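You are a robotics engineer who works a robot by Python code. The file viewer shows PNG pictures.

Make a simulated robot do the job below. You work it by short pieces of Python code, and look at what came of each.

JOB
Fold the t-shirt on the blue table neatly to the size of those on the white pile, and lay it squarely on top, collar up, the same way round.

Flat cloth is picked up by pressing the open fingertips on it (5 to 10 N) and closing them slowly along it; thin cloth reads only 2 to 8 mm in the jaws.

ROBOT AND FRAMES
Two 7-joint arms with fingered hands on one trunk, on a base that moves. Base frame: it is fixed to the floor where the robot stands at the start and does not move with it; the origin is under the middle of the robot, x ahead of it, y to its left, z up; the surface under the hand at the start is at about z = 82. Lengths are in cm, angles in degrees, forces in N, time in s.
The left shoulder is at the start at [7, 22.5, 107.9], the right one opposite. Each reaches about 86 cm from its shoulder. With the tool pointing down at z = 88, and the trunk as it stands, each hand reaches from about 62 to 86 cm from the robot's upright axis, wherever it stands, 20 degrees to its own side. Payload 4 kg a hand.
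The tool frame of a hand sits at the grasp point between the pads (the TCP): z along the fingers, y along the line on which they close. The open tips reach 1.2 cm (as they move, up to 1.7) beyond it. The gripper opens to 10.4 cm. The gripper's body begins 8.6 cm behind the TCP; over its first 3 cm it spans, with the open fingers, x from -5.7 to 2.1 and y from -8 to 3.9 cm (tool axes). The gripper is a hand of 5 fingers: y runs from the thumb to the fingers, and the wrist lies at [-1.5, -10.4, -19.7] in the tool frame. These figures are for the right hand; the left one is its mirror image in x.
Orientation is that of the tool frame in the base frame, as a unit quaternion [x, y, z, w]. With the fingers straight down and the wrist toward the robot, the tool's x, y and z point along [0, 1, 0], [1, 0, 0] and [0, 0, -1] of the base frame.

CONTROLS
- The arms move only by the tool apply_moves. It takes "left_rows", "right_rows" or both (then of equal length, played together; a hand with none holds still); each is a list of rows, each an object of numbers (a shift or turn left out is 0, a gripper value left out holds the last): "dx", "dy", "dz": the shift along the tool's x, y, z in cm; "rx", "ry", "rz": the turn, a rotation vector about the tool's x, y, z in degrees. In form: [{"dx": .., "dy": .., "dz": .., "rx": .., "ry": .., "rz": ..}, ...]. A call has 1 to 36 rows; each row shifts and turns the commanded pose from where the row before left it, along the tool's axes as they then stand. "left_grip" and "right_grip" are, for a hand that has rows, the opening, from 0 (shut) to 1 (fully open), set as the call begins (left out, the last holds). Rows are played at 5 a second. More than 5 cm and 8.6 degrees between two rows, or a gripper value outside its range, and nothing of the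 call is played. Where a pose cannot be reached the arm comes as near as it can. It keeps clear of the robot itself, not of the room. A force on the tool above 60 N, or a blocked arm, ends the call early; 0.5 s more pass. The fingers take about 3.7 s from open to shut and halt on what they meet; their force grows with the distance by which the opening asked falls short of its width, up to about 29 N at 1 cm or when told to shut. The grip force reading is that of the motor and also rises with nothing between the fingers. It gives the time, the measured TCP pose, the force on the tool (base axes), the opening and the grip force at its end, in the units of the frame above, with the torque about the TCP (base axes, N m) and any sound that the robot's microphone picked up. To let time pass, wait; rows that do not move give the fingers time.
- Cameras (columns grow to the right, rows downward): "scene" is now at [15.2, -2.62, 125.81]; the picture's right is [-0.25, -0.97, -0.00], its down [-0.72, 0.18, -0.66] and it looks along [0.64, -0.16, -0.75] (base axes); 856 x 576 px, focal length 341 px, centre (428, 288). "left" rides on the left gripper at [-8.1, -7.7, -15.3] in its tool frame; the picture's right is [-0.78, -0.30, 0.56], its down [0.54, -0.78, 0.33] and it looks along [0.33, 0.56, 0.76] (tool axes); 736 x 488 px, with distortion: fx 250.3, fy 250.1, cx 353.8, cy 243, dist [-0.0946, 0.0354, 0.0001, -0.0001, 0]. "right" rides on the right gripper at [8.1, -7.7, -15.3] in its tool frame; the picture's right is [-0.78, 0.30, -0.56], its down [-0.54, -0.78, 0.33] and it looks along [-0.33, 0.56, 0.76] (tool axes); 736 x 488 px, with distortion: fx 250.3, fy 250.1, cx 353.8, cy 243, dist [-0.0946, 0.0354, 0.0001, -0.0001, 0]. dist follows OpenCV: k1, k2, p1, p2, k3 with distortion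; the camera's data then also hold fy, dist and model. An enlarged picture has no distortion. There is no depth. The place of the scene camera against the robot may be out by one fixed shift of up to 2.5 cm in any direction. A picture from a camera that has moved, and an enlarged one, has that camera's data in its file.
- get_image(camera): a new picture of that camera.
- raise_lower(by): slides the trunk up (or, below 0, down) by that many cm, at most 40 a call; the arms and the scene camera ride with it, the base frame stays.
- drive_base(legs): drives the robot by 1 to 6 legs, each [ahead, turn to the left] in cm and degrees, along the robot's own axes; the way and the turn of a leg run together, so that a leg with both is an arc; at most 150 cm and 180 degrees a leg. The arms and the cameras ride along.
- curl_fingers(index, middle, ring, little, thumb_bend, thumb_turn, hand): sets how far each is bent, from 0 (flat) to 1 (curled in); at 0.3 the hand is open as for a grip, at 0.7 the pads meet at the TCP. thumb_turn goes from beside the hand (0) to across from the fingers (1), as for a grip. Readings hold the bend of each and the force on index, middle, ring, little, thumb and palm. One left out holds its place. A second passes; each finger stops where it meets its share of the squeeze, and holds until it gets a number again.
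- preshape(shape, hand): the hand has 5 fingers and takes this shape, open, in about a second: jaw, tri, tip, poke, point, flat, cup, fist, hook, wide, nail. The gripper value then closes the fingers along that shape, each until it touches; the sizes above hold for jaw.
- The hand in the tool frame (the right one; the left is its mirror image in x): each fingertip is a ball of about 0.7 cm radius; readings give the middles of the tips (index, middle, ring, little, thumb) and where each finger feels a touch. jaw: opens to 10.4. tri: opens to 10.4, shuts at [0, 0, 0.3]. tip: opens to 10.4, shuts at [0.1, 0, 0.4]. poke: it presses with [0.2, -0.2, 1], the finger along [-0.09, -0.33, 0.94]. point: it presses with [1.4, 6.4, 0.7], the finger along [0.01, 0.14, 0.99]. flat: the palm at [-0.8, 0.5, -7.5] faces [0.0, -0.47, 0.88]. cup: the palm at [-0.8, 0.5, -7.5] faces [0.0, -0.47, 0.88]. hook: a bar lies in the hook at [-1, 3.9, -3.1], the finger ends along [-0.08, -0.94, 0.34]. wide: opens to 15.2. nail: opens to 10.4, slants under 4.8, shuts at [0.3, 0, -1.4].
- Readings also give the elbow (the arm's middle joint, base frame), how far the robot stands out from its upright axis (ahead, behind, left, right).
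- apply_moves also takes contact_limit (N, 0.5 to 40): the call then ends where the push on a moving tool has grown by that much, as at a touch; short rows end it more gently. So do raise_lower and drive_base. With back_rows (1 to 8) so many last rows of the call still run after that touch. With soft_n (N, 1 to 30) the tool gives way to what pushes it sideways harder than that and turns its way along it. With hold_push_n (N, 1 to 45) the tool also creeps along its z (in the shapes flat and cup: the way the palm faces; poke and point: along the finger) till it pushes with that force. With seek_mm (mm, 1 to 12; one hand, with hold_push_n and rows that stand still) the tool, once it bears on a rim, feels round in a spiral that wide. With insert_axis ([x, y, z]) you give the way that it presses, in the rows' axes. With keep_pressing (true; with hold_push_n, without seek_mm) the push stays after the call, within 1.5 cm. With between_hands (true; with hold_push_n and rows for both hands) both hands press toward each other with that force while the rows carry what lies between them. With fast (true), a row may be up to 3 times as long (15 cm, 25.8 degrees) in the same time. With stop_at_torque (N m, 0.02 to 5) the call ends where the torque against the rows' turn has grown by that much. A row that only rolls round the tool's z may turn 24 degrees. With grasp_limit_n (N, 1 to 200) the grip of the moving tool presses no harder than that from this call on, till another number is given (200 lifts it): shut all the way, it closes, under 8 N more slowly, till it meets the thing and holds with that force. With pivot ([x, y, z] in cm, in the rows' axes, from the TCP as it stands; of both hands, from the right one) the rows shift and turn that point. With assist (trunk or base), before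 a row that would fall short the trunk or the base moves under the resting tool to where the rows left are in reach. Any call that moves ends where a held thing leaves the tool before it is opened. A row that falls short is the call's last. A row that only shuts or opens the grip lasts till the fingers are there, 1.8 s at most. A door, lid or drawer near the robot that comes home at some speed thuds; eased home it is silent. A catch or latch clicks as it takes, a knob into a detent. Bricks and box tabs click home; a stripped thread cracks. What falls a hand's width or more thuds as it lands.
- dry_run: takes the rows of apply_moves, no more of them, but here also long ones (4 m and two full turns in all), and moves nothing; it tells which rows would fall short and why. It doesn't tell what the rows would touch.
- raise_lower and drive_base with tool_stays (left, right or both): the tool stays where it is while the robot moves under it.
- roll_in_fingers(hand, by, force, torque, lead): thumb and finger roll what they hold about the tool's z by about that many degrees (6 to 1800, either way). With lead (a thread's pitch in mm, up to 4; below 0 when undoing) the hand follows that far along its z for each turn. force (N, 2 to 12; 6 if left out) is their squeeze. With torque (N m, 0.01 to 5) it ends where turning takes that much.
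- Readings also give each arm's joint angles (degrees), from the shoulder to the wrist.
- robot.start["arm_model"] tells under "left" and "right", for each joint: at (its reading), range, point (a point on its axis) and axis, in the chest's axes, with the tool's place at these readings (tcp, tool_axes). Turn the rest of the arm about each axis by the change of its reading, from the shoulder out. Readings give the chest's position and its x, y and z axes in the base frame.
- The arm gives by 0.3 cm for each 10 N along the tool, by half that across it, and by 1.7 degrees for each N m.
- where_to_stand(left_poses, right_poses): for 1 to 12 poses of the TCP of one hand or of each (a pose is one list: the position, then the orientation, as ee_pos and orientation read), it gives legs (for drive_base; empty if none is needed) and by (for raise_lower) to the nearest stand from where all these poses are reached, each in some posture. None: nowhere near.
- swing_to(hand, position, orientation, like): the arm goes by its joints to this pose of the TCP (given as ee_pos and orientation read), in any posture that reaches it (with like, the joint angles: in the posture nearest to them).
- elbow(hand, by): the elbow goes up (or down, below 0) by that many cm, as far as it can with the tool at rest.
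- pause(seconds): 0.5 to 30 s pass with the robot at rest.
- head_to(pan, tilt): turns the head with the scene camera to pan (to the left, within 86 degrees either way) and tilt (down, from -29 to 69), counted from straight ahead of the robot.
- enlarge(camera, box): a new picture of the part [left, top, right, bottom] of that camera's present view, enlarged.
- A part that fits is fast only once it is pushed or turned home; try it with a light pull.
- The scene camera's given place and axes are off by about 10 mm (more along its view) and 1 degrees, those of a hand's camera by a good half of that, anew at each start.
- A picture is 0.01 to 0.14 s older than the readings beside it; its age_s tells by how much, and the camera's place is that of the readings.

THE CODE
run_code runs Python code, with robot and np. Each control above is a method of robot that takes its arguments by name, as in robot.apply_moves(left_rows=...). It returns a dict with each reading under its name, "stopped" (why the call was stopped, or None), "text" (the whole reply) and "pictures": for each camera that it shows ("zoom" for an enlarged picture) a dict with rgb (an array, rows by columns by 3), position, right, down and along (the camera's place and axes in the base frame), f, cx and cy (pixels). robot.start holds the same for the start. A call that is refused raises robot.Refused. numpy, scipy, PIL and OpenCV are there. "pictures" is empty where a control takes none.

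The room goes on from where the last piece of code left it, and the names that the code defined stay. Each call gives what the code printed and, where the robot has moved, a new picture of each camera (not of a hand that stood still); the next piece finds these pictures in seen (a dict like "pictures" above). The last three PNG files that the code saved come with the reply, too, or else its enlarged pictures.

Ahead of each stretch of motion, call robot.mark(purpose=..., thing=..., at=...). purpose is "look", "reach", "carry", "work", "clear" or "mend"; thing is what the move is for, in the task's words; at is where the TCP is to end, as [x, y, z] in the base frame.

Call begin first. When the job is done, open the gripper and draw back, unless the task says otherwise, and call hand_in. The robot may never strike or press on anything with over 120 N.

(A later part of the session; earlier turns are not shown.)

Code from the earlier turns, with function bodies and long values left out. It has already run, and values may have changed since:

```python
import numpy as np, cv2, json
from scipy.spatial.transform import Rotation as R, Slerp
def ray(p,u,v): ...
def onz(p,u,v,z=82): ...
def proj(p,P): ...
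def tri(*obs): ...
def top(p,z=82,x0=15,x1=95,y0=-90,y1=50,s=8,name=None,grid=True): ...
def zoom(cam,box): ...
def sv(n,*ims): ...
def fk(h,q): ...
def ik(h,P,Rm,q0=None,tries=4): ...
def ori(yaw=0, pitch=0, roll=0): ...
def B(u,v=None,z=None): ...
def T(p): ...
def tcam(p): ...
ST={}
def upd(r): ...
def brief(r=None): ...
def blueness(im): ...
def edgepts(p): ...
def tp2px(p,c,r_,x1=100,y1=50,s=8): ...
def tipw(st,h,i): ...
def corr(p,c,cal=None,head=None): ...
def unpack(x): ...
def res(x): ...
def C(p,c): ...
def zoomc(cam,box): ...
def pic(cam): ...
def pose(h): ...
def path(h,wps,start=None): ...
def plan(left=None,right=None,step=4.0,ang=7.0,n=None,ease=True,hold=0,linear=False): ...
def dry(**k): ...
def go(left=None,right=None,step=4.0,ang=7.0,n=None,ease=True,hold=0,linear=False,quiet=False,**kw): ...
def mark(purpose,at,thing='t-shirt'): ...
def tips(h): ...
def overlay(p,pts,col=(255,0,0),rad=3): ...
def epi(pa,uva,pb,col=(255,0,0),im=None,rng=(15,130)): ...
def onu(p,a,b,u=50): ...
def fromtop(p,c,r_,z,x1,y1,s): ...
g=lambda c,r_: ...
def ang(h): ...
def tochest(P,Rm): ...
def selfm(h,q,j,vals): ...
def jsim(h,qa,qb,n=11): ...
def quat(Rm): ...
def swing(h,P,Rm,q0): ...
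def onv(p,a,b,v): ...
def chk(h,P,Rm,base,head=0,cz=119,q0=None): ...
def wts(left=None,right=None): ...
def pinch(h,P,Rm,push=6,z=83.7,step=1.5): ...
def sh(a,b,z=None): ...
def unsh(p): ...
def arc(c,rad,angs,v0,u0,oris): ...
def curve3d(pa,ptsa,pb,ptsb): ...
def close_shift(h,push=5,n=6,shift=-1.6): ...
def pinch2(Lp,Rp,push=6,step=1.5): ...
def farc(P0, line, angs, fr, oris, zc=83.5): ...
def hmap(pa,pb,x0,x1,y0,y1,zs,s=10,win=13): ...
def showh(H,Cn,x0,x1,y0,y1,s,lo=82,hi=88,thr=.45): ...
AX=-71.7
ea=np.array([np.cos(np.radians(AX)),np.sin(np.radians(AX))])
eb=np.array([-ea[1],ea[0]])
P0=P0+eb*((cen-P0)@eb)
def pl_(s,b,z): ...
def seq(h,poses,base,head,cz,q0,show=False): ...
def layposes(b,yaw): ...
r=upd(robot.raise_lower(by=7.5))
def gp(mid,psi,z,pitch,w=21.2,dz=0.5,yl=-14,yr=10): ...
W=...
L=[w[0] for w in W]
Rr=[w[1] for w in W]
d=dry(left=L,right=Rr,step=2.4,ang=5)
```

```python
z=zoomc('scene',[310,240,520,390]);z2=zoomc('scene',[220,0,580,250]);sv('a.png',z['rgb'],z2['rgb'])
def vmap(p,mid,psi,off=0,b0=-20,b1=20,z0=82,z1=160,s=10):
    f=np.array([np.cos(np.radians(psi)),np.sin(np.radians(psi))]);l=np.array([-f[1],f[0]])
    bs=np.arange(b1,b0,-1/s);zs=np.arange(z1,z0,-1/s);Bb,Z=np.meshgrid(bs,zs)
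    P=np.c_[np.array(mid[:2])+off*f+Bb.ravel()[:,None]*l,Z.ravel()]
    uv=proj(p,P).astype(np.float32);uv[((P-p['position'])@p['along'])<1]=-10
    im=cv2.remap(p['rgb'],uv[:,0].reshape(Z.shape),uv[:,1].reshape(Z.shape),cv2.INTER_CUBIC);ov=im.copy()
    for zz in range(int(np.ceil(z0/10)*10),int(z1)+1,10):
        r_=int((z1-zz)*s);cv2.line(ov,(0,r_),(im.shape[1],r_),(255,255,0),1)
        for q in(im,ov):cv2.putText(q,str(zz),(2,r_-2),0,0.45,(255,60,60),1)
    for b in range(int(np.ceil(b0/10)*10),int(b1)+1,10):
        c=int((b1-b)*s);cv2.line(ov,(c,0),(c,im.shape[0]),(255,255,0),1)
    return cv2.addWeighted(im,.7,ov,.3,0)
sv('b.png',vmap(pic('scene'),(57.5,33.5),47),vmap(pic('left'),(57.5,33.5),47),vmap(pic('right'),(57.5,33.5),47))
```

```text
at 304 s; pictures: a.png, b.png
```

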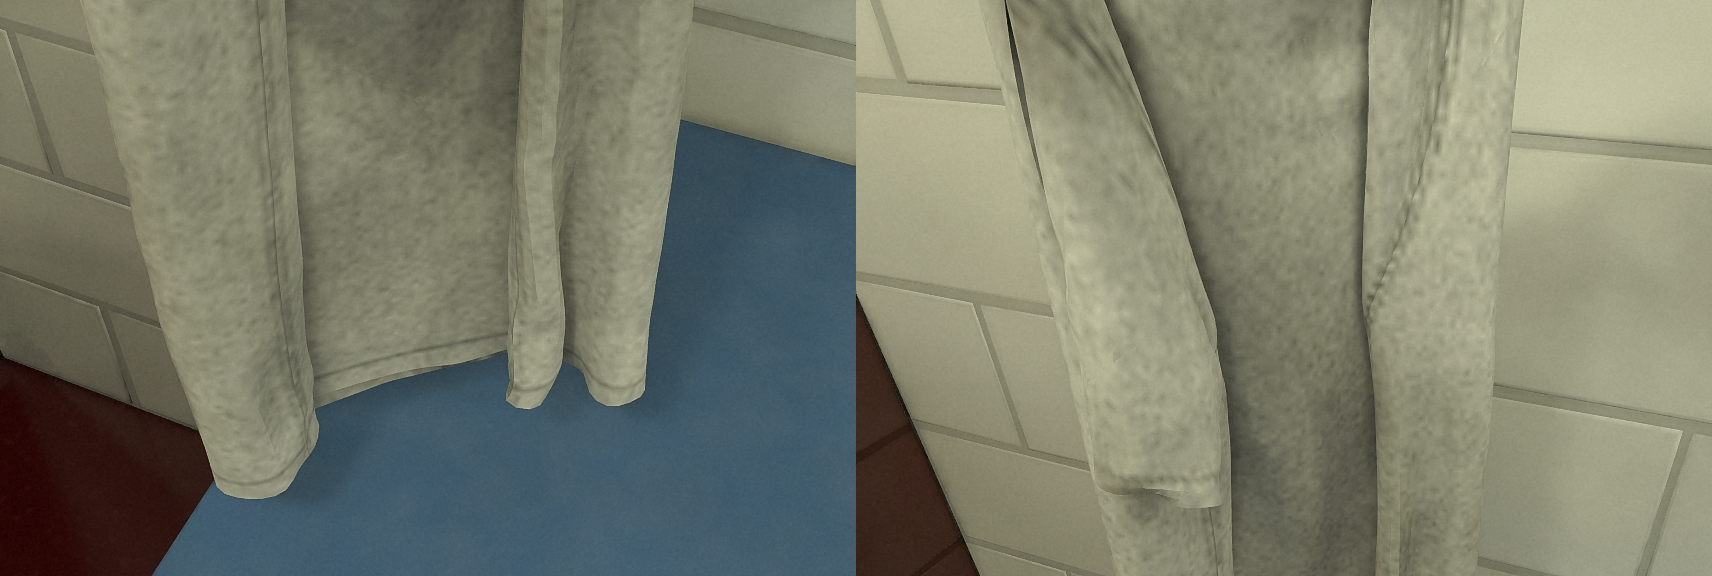

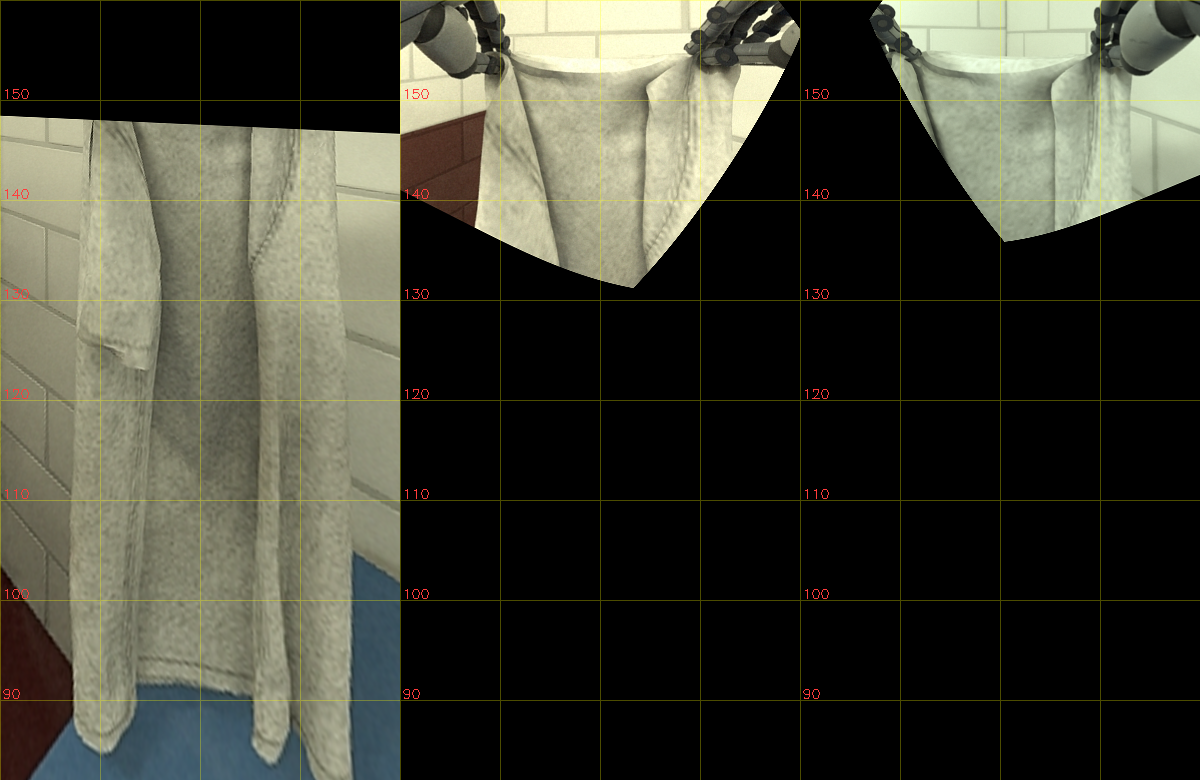

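```python
def basep(): return T(np.r_[ST['robot x, y, heading'][:2],0])[:2],ST['robot x, y, heading'][2]+22.8
mark('carry',[51,-39,154.5])
r=upd(robot.drive_base(legs=[[-4,-32]],tool_stays='both'));brief(r);print(basep())
bp,hd=basep();A=R.from_euler('z',hd,degrees=True).as_matrix()[:2,:2]
m1=bp+A@np.array([54,19.5])
W=[gp((np.array([57.5,33.5])+m1)/2+[1,0],(47+hd-16.5)/2,154.8,60,yl=-13,yr=12),gp(m1,hd-16.5,155,62,yl=-11,yr=15)]
L=[w[0] for w in W];Rr=[w[1] for w in W]
d=dry(left=L,right=Rr,step=2,ang=4)
if d['text'].startswith('every') and not r['stopped']:
    go(left=L,right=Rr,step=2,ang=4)
    print(ST['left_fingertips'],ST['right_fingertips'])
```

```text
t 309.2 stopped None base [0.63, 2.02, -14.1] chest [0.95, 2.08, 131.07]
left [ 49.8   41.07 154.24] F [ 3.09 -2.71 -2.6 ] w 0.0 gf 29.2 ff [0.0, 0.0, 0.0, 0.1, 0.0, 0.0] q [98.7, 48.5, -47.7, 117.1, 18.8, -100.4, 49.6]
right [ 65.03  26.36 154.69] F [ 1.21  0.73 -0.7 ] w 0.0 gf 29.0 ff [0.1, 0.0, 0.0, 0.1, 0.0, 0.0] q [89.3, -7.4, -26.2, 63.0, 47.2, -47.5, -0.4]
(array([-0.2 ,  2.11]), 8.700000000000001)
15 rows: every row is in reach
left fingertips at the last pose, as now bent (base frame): [[63.1, 15.9, 155.0], [64.3, 17.2, 155.0], [65.0, 18.9, 154.8], [65.2, 20.7, 155.5], [63.0, 17.0, 153.9]]
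right fingertips at the last pose, as now bent (base frame): [[53.1, -0.9, 155.4], [52.2, -2.7, 155.1], [51.5, -4.1, 155.3], [50.1, -5.2, 155.9], [52.2, -1.3, 154.7]]
t 313.8 stopped None base [0.63, 2.02, -14.1] chest [0.93, 2.07, 131.06]
left [ 51.61  40.   154.79] F [ 3.24 -1.78 -2.1 ] w 0.0 gf 28.8 ff [0.0, 0.0, 0.0, 0.1, 0.0, 0.0] q [81.0, 65.4, -30.0, 103.2, 81.3, -43.4, 12.2]
right [ 48.69  19.   155.32] F [ 1.2   1.27 -2.4 ] w 0.0 gf 29.4 ff [0.0, 0.1, 0.1, 0.0, 0.1, 0.0] q [110.5, -3.2, -62.1, 99.0, 8.5, -108.5, 64.0]
[[-0.7, 0.5, 0.51], [1.13, 0.36, 0.54], [2.77, -0.11, 0.04], [4.31, 0.09, -1.11], [-0.1, -0.89, 0.29]] [[0.72, 0.53, 0.49], [-1.25, 0.02, 0.31], [-2.78, -0.01, -0.02], [-4.32, 0.11, -1.23], [0.05, -0.44, 0.27]]
at 314 s; pictures: scene, right, left
```

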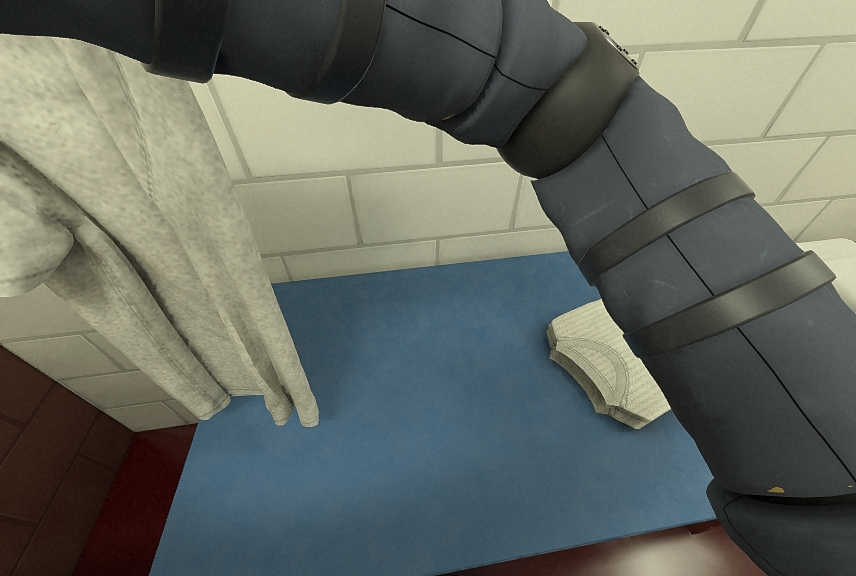

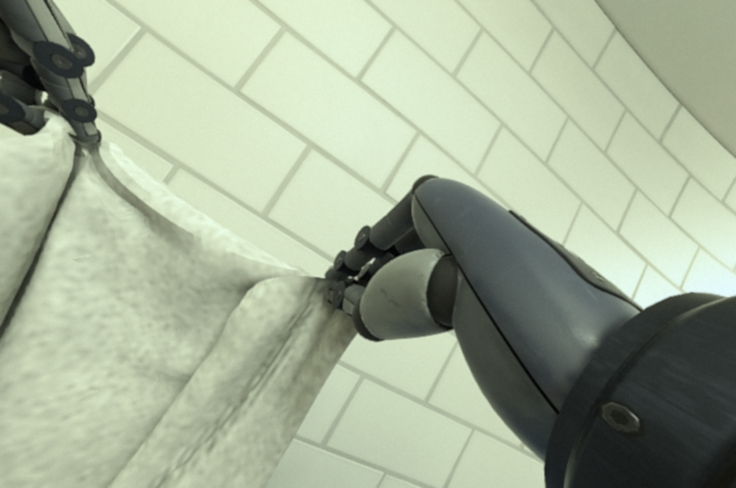

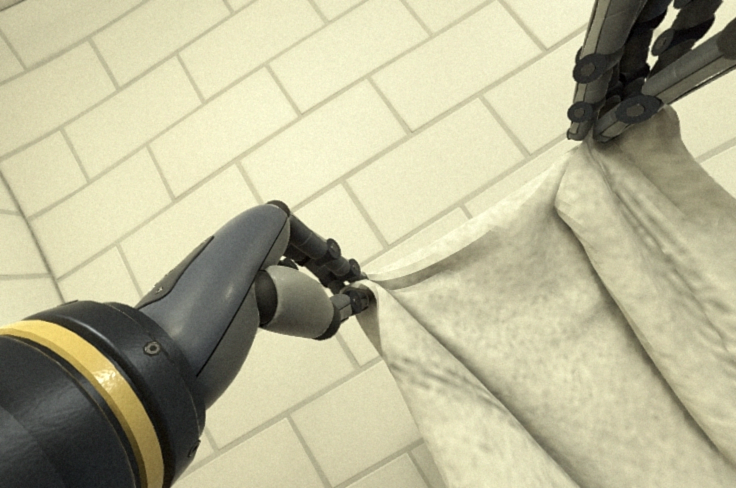

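```python
mark('carry',[50,-39,155])
r=upd(robot.drive_base(legs=[[-1.5,-65],[9,0]]));brief(r);print(basep())
r=upd(robot.head_to(pan=14,tilt=46))
print(pose('left')[0],pose('right')[0],ST['left_fingertips'],ST['right_fingertips'])
```

```text
t 319.1 stopped None base [1.26, -5.91, -80.0] chest [1.62, -6.54, 131.05]
left [ 59.54 -37.4  154.34] F [-0.36 -2.75 -2.4 ] w 0.0 gf 29.1 ff [0.0, 0.0, 0.0, 0.0, 0.0, 0.1] q [81.0, 65.2, -30.0, 103.1, 81.1, -43.5, 12.2]
right [ 39.25 -43.26 154.89] F [ 2.35 -0.42 -2.4 ] w 0.0 gf 29.4 ff [0.0, 0.0, 0.0, 0.0, 0.0, 0.1] q [110.3, -3.1, -62.2, 99.1, 8.2, -108.3, 64.1]
(array([ 3.45, -4.96]), -57.2)
[ 59.   -36.53 154.72] [ 38.66 -42.38 155.24] [[-0.8, 0.48, 0.53], [1.04, 0.21, 0.37], [2.77, -0.11, 0.04], [4.31, 0.09, -1.11], [-0.08, -0.94, 0.25]] [[0.77, 0.58, 0.53], [-1.31, -0.13, 0.36], [-2.78, -0.01, -0.02], [-4.32, 0.11, -1.23], [0.08, -0.34, 0.18]]
at 321 s; pictures: scene, right, left
```

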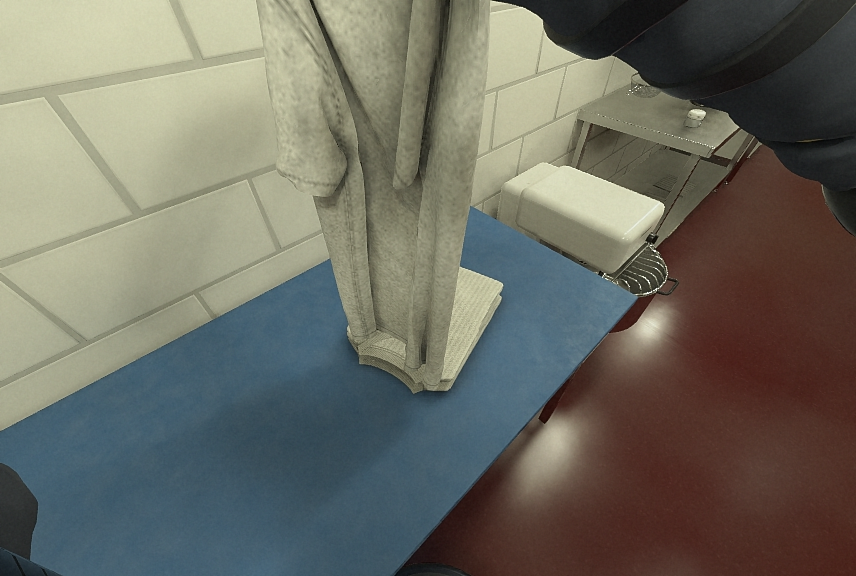

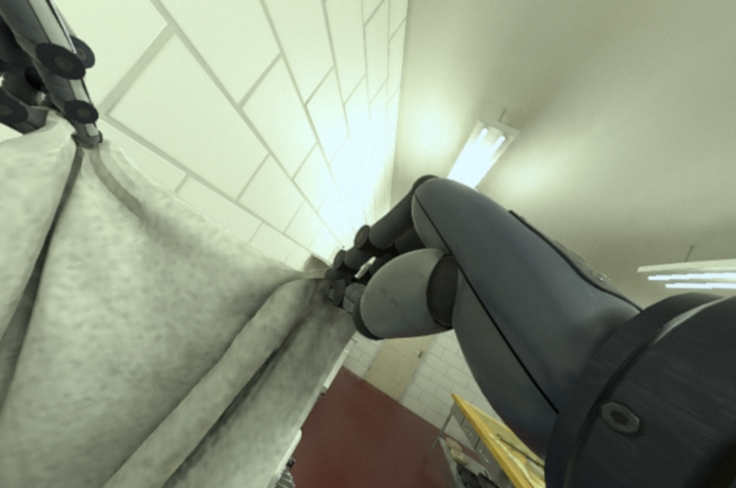

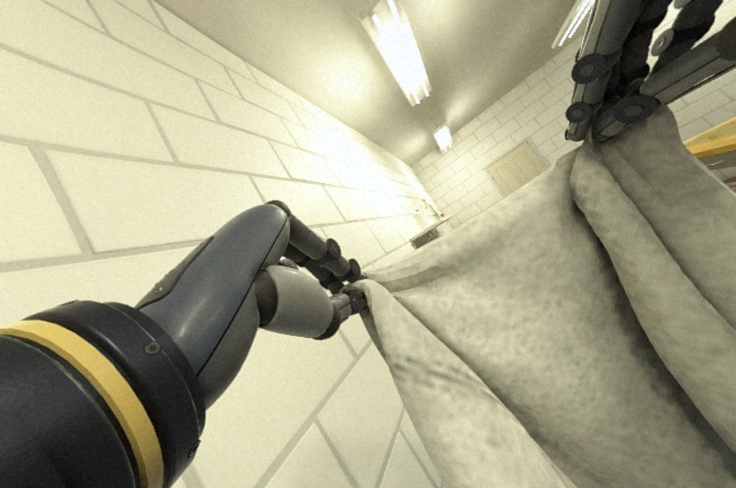

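```python
z=zoomc('scene',[320,270,530,410]);z2=zoomc('scene',[230,0,560,230]);sv('a.png',z['rgb'],z2['rgb'])
mid=(pose('left')[0]+pose('right')[0])/2
print(mid,(mid[:2]-P0)@ea,(mid[:2]-P0)@eb)
p=pic('scene')
sv('b.png',vmap(p,mid,-73),vmap(pic('left'),mid,-73),vmap(pic('right'),mid,-73))
def ptop(p,z,s0=-10,s1=48,b0=-24,b1=24,s=14,box=True):
    ss=np.arange(s1,s0,-1/s);bs=np.arange(b1,b0,-1/s);Bb,S=np.meshgrid(bs,ss)
    P=np.c_[P0+S.ravel()[:,None]*ea+Bb.ravel()[:,None]*eb,np.full(S.size,z)]
    uv=proj(p,P).astype(np.float32);uv[((P-p['position'])@p['along'])<1]=-10
    im=cv2.remap(p['rgb'],uv[:,0].reshape(S.shape),uv[:,1].reshape(S.shape),cv2.INTER_CUBIC);ov=im.copy()
    f=lambda s_,b_:(int((b1-b_)*s),int((s1-s_)*s))
    for k in range(-10,50,10):
        cv2.line(ov,f(k,b0),f(k,b1),(255,255,0),1)
        for q in(im,ov):cv2.putText(q,str(k),(2,f(k,0)[1]-2),0,0.45,(255,60,60),1)
    for k in range(-20,21,10):
        cv2.line(ov,f(s0,k),f(s1,k),(255,255,0),1)
        for q in(im,ov):cv2.putText(q,str(k),(f(0,k)[0]+2,12),0,0.45,(255,60,60),1)
    im=cv2.addWeighted(im,.7,ov,.3,0)
    if box: cv2.polylines(im,[np.array([f(0,7.2),f(3.6,13.7),f(36.2,13.7),f(36,-13.7),f(3.7,-13.7),f(0,-7.2)])],True,(255,0,0),1)
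    return im
sv('c.png',ptop(z,86.7),zoomc('left',[500,20,736,220])['rgb'])
```

```text
[ 48.83 -39.46 154.98] 3.7981723137978425 -2.1535641485968235
at 325 s; pictures: a.png, b.png, c.png
```

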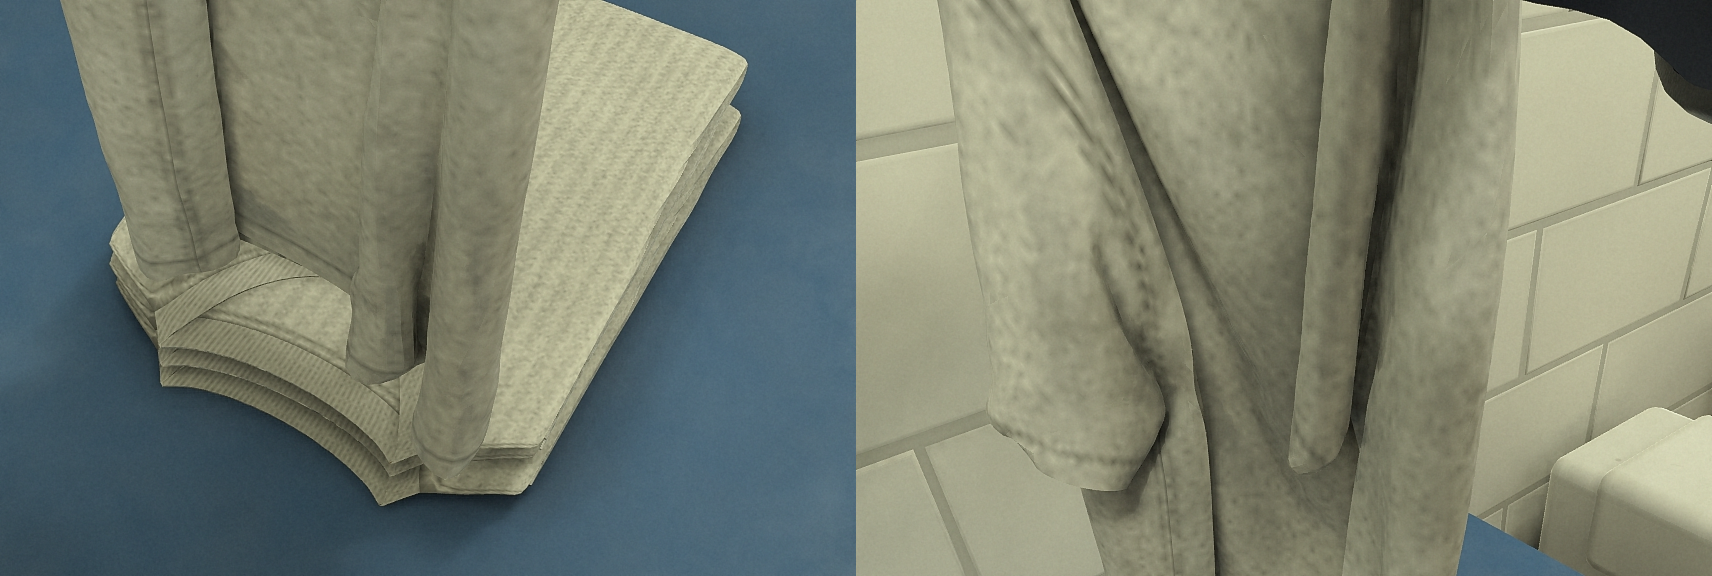

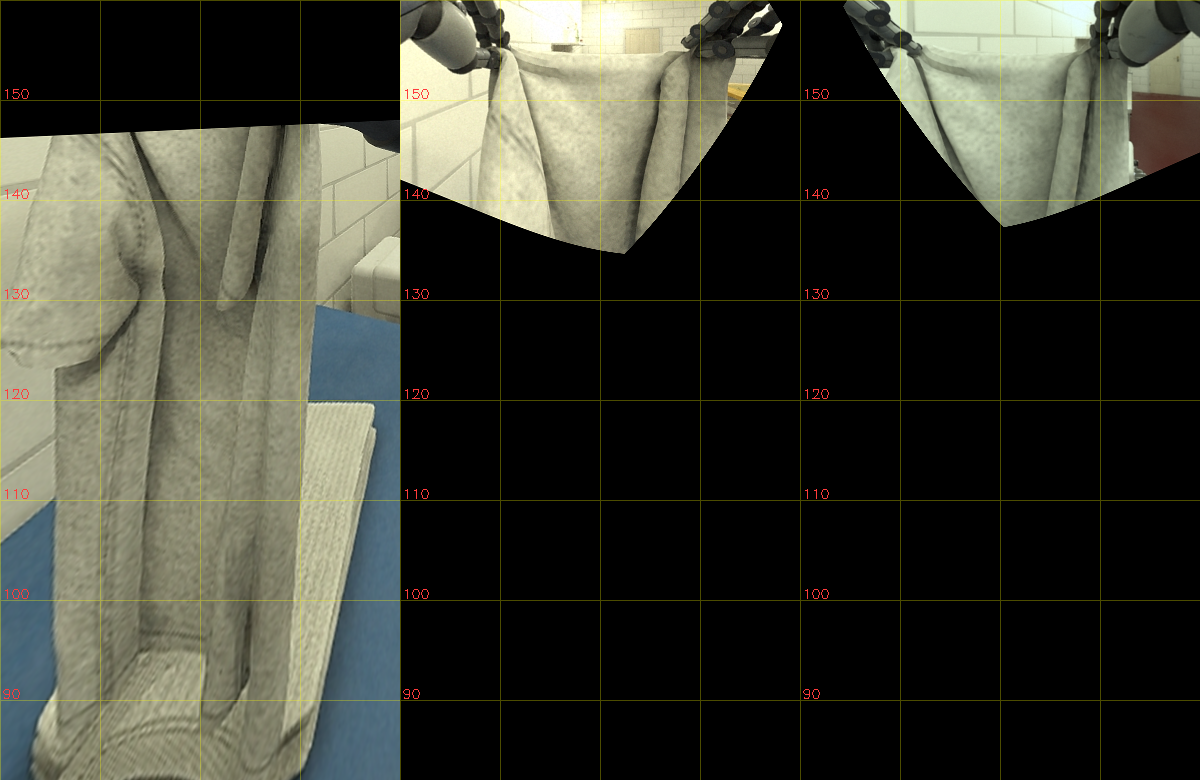

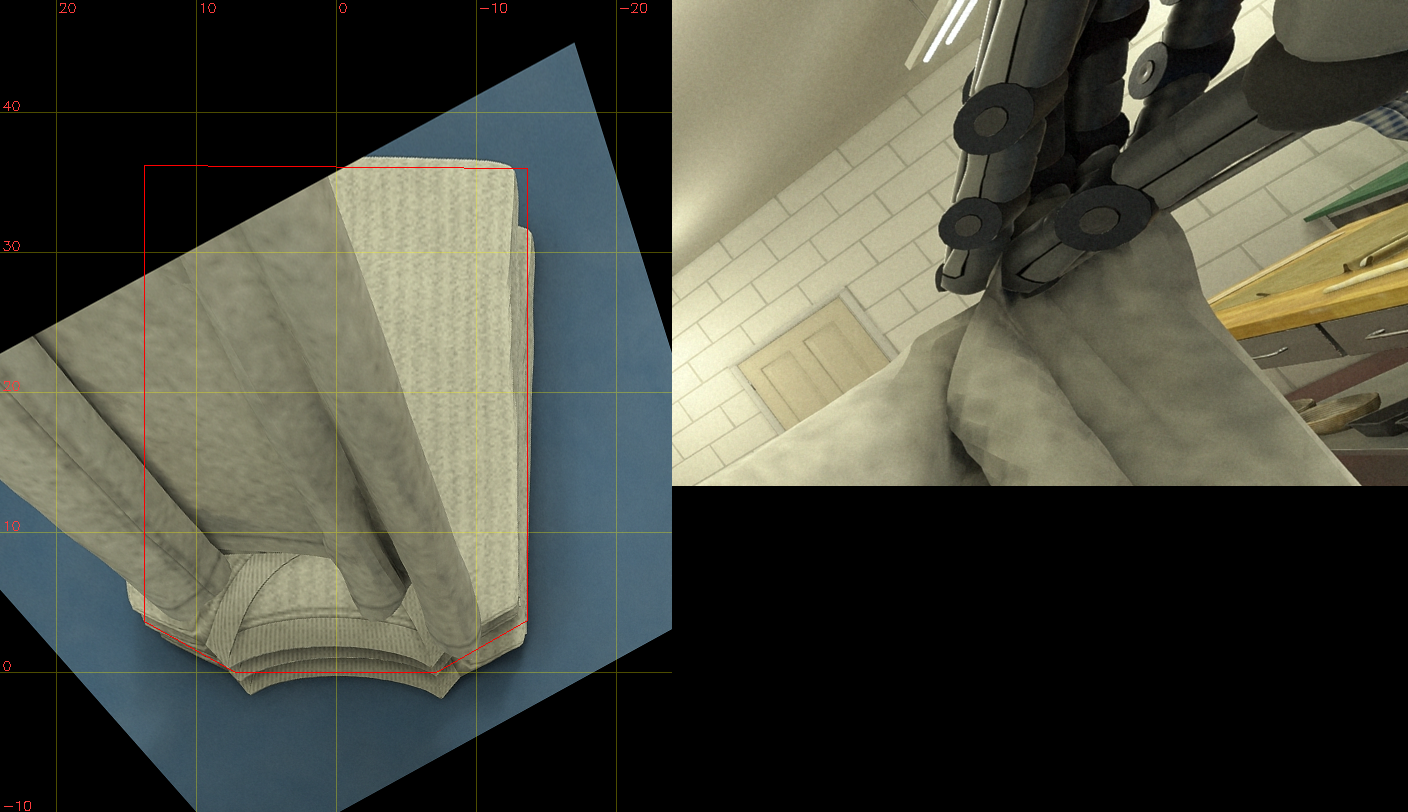

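```python
z=zoomc('scene',[300,170,690,440])
a=top(z,82.05,x0=15,x1=100,y0=-108,y1=-20,s=10)
sv('a.png',a,ptop(z,86.7))
print(z['position'],(z['position'][:2]-P0)@ea,(z['position'][:2]-P0)@eb)
```

```text
[ 15.72 -16.54 151.35] -28.357521626151545 -26.39017458720017
at 325 s; pictures: a.png
```

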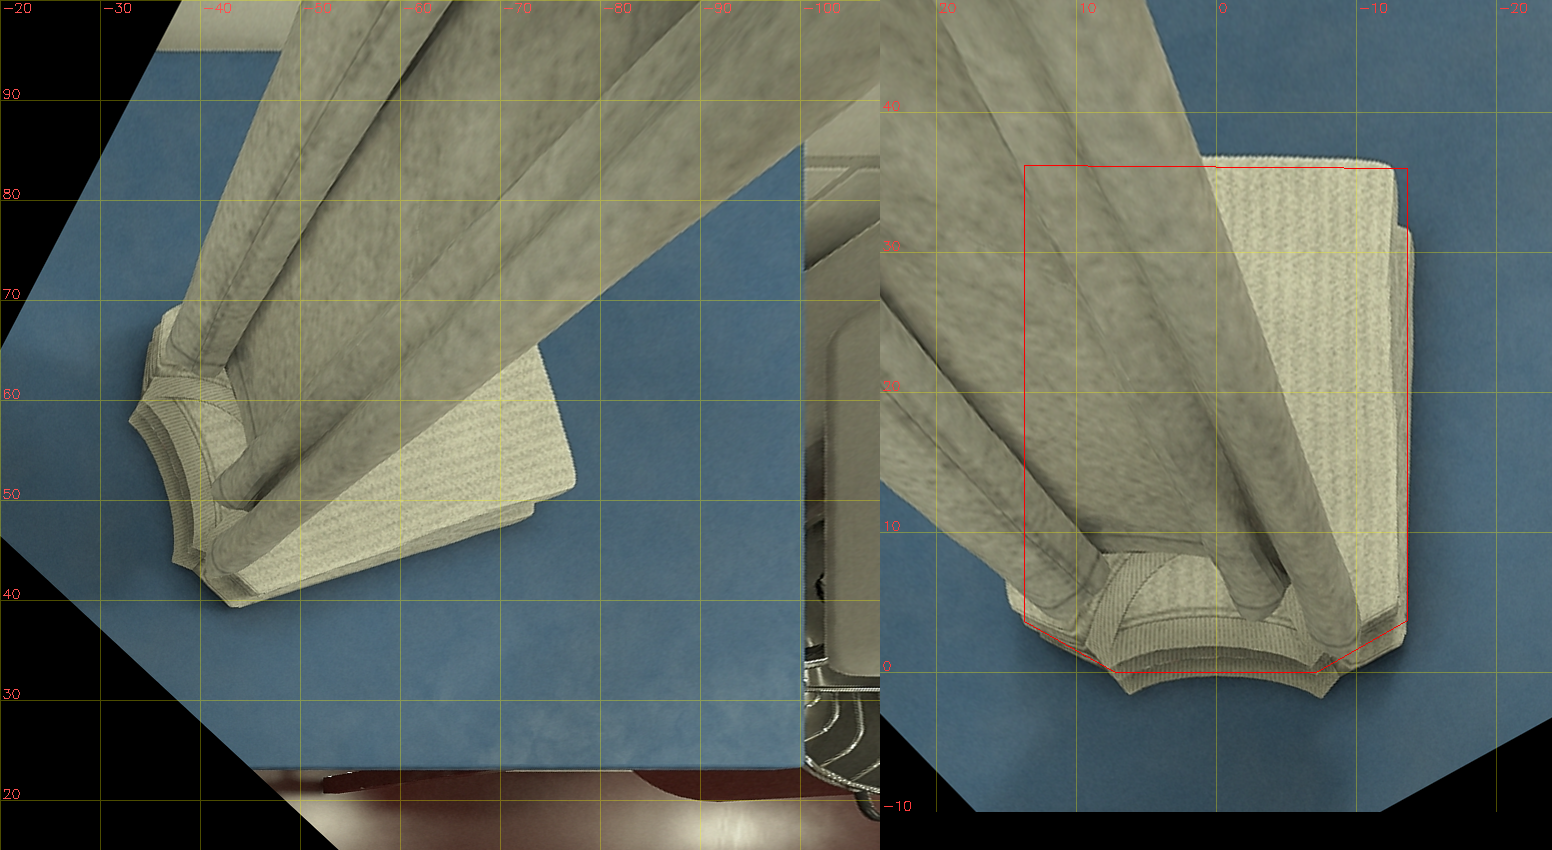

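```python
def lp(s,z,pitch,b=0.5,psi=AX,**k):
    k={'yl':-11,'yr':15,**k};return gp(P0+s*ea+b*eb,psi,z,pitch,**k)
W=[lp(3.0,152.6,62),lp(8,150.6,62),lp(14,146.5,61),lp(24,137,59),lp(36.5,124.5,56)]
L=[w[0] for w in W];Rr=[w[1] for w in W]
d=dry(left=L,right=Rr,step=1.6,ang=4)
if d['text'].startswith('every'):
    mark('work',np.r_[P0+36.5*ea,124.5])
    go(left=L,right=Rr,step=1.6,ang=4)
    print(ST['left_fingertips'],ST['right_fingertips'])
    z=zoomc('scene',[320,200,560,410]);sv('a.png',z['rgb'],ptop(z,87.5))
```

```text
32 rows: every row is in reach
left fingertips at the last pose, as now bent (base frame): [[39.4, -89.4, 124.3], [41.3, -89.7, 124.1], [43.0, -89.8, 124.1], [44.8, -89.2, 124.9], [40.4, -88.6, 123.3]]
right fingertips at the last pose, as now bent (base frame): [[20.1, -87.9, 124.9], [18.0, -87.7, 124.4], [16.5, -87.8, 124.7], [14.8, -87.2, 125.4], [19.3, -87.2, 124.2]]
t 332.2 stopped None base [1.25, -5.86, -79.9] chest [1.46, -5.77, 130.83]
left [ 71.68 -66.37 124.12] F [-2.45 -3.2  -1.9 ] w 0.0 gf 28.8 ff [0.1, 0.0, 0.1, 0.0, 0.0, 0.1] q [75.7, 14.9, -19.6, 22.1, 108.4, -32.0, -82.7]
right [ 51.6  -73.05 124.71] F [ 1.43 -0.81 -2.3 ] w 0.0 gf 28.6 ff [0.0, 0.1, 0.0, 0.1, 0.1, 0.1] q [85.9, 0.5, -89.6, 50.8, -9.3, -50.1, 95.5]
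[[-0.8, 0.48, 0.53], [0.81, 0.18, 0.4], [2.77, -0.11, 0.04], [4.31, 0.09, -1.11], [-0.25, -0.84, 0.3]] [[0.77, 0.58, 0.53], [-1.37, -0.05, 0.31], [-2.78, -0.01, -0.02], [-4.32, 0.11, -1.23], [0.08, -0.34, 0.18]]
at 333 s; pictures: scene, right, left, a.png
```

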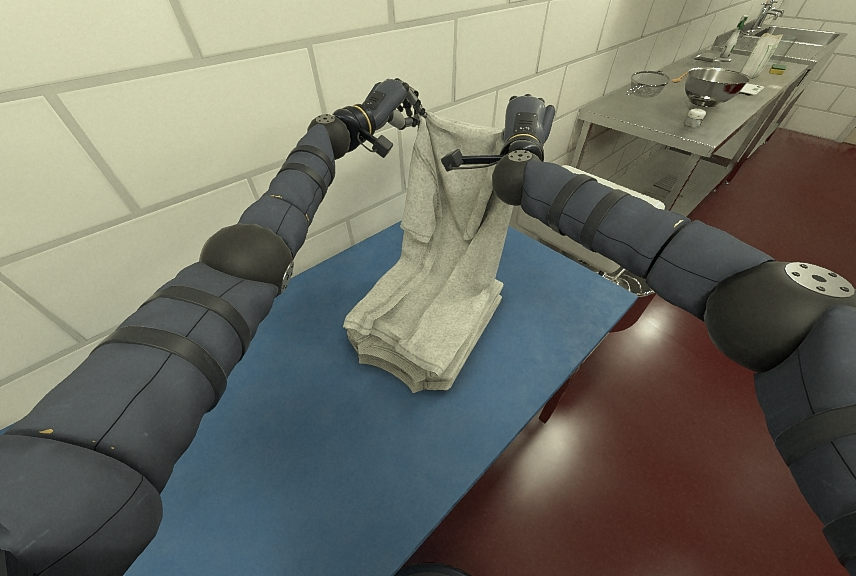

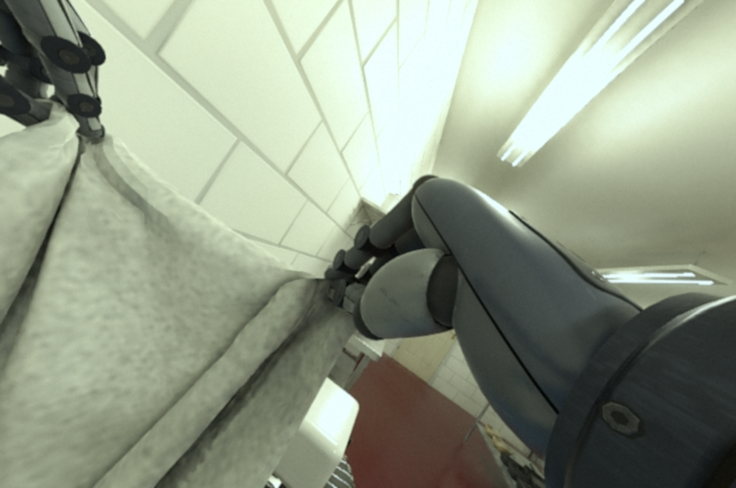

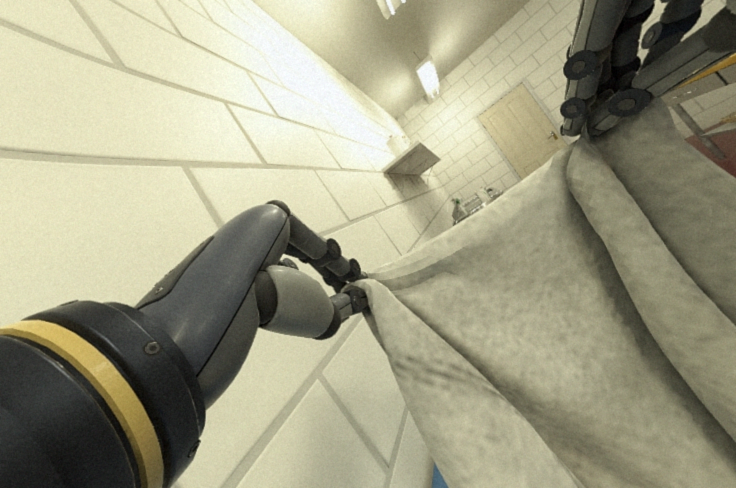

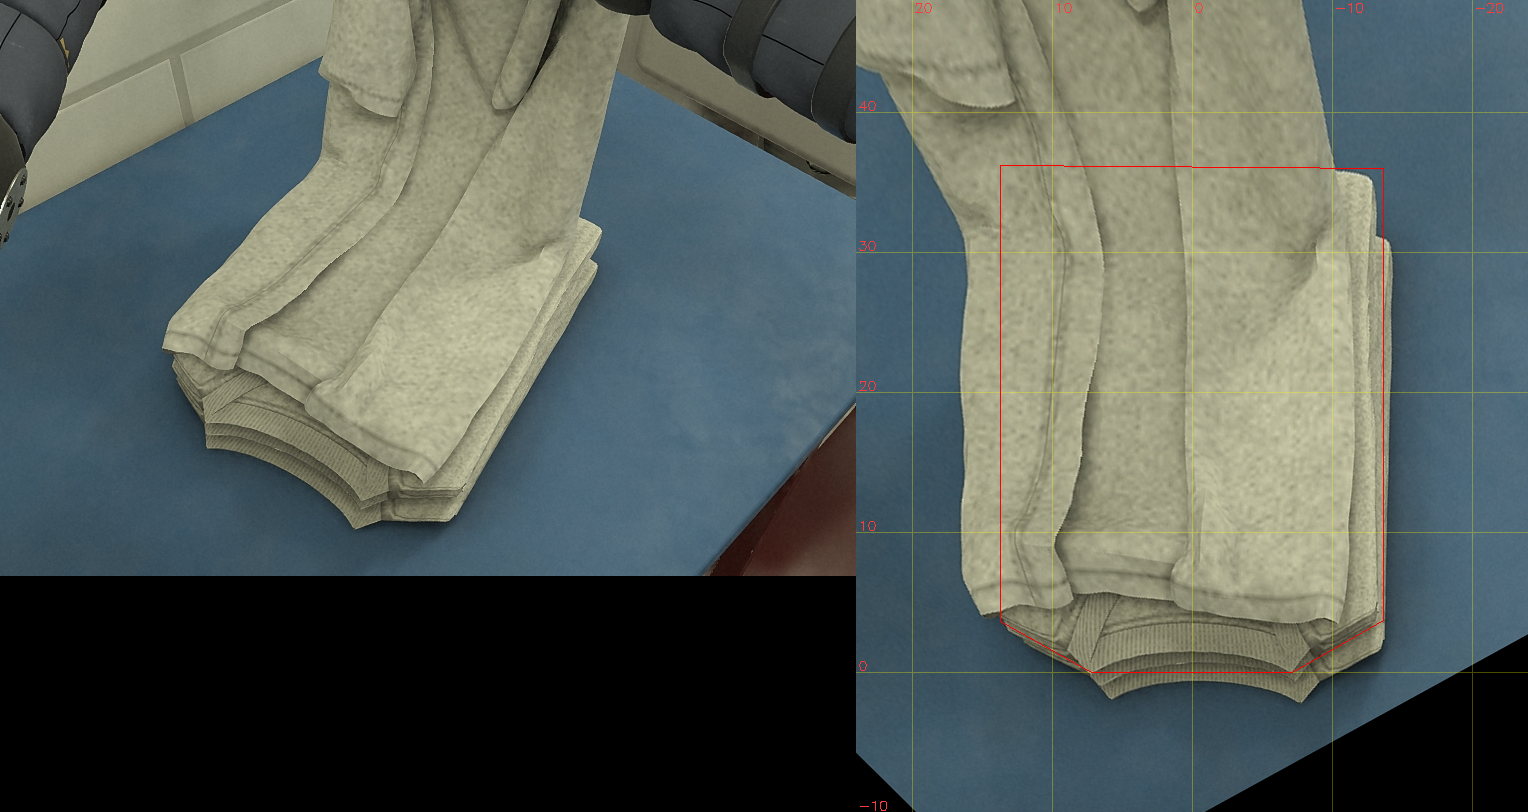

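```python
z=zoomc('scene',[370,70,560,200])
im=z['rgb'].copy()
for h in('left','right'):
    for q in proj(z,tips(h)): cv2.circle(im,(int(q[0]),int(q[1])),3,(255,0,0),-1)
z2=zoomc('scene',[370,160,560,300])
sv('a.png',im,z2['rgb'])
mid=(pose('left')[0]+pose('right')[0])/2
sv('b.png',vmap(pic('scene'),mid,AX,z0=85,z1=130,s=14),vmap(pic('left'),mid,AX,z0=85,z1=130,s=14))
```

```text
at 333 s; pictures: a.png, b.png
```

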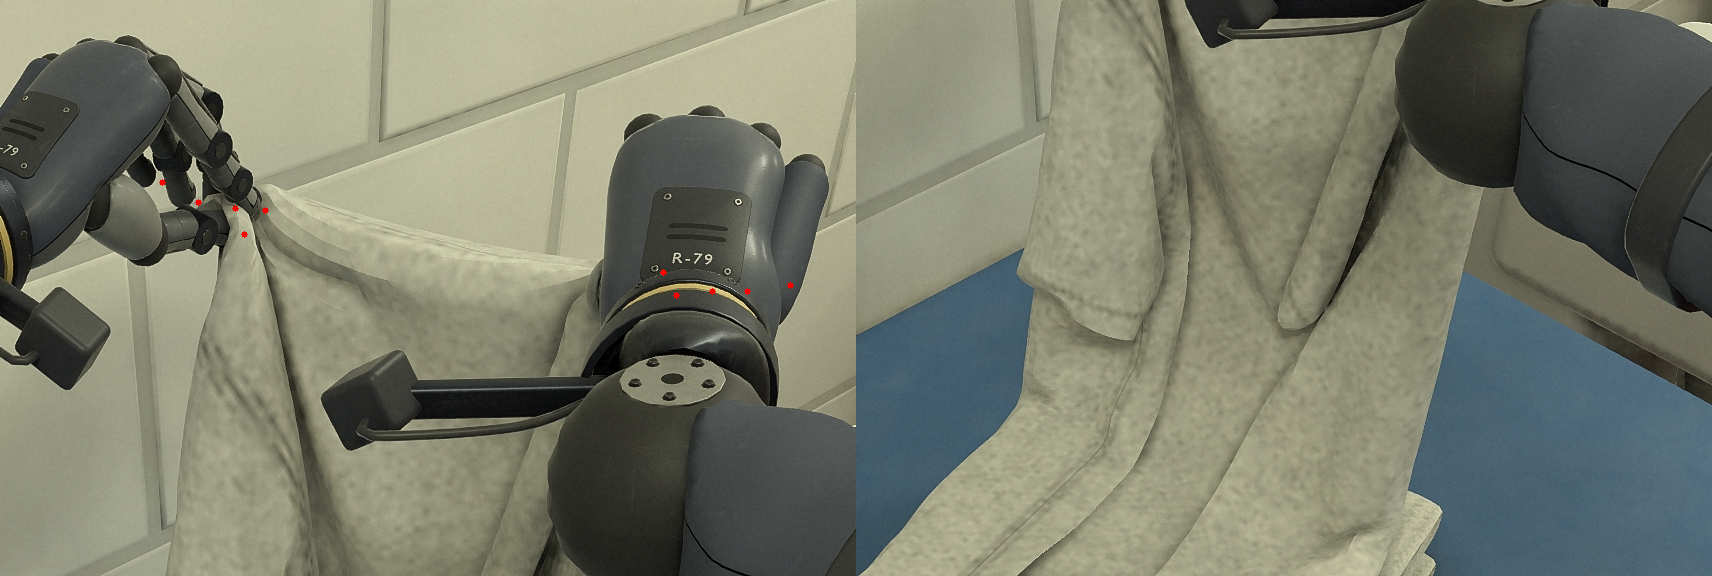

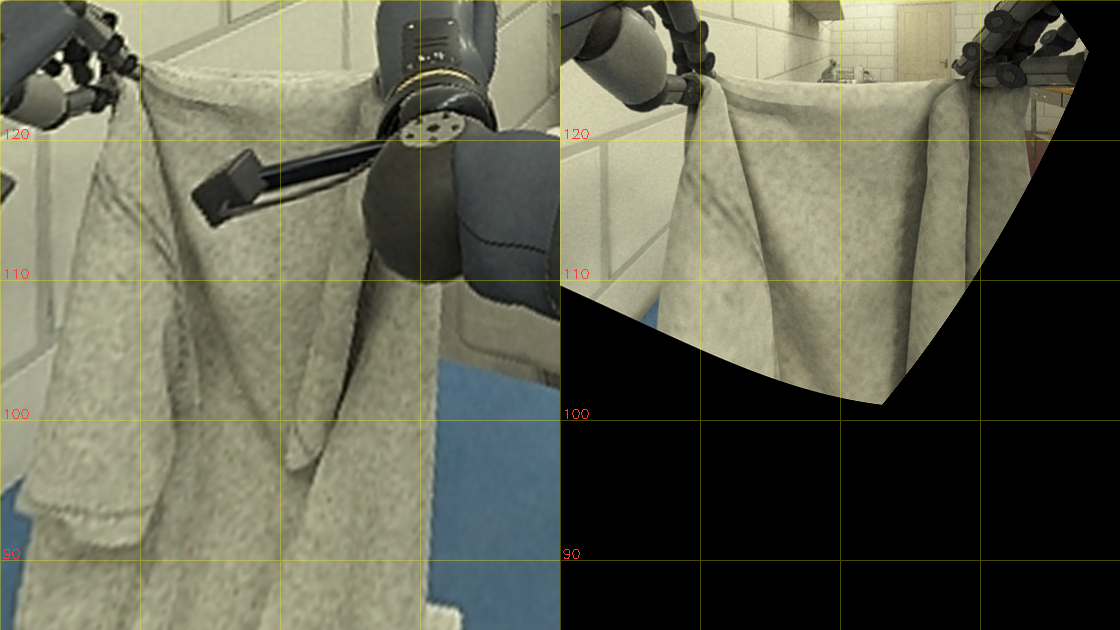

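```python
W=[lp(34.5,121,56,b=-0.3),lp(29,116.8,55,b=-1.2),lp(21,110,54,b=-1.2),lp(16,105,53,b=-0.7)]
W2=[lp(11,99.8,52,b=-0.1),lp(7.3,95.4,51,b=0.2),lp(4.7,92,50,b=0.3)]
d=dry(left=[w[0] for w in W+W2],right=[w[1] for w in W+W2],step=1.6,ang=4)
if d['text'].startswith('every'):
    mark('work',np.r_[P0+4.7*ea,92])
    go(left=[w[0] for w in W],right=[w[1] for w in W],step=1.6,ang=4)
    print(ST['left_fingertips'],ST['right_fingertips'],T(ST['left_elbow']),T(ST['right_elbow']))
    z=zoomc('scene',[320,200,560,410]);sv('a.png',z['rgb'],ptop(z,88.5))
```

```text
31 rows: every row is in reach
left fingertips at the last pose, as now bent (base frame): [[41.9, -57.5, 92.0], [43.5, -57.6, 91.9], [45.6, -57.8, 91.9], [47.3, -57.4, 92.8], [42.8, -56.6, 91.1]]
right fingertips at the last pose, as now bent (base frame): [[22.5, -56.1, 92.4], [20.4, -55.9, 92.1], [18.9, -55.9, 92.3], [17.2, -55.4, 93.1], [21.7, -55.3, 91.8]]
t 337.9 stopped None base [1.25, -5.86, -79.9] chest [1.44, -5.72, 130.98]
left [ 64.19 -47.15 104.87] F [-0.51 -2.92 -1.3 ] w 0.0 gf 29.0 ff [0.1, 0.1, 0.0, 0.1, 0.0, 0.0] q [21.3, 37.3, -15.9, 83.1, 110.0, -18.4, -69.0]
right [ 43.95 -53.77 105.25] F [-0.57 -1.22 -2.2 ] w 0.0 gf 29.5 ff [0.0, 0.0, 0.0, 0.1, 0.1, 0.0] q [65.1, 6.1, -99.9, 86.2, -25.6, -84.7, 103.5]
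[[-0.8, 0.48, 0.53], [0.81, 0.18, 0.4], [2.77, -0.11, 0.04], [4.31, 0.09, -1.11], [-0.19, -0.88, 0.31]] [[0.77, 0.58, 0.53], [-1.37, -0.05, 0.31], [-2.78, -0.01, -0.02], [-4.32, 0.11, -1.23], [0.21, -0.35, 0.0]] [ 48.84   2.52 106.9 ] [  3.21 -48.66 116.7 ]
at 338 s; pictures: scene, right, left, a.png
```

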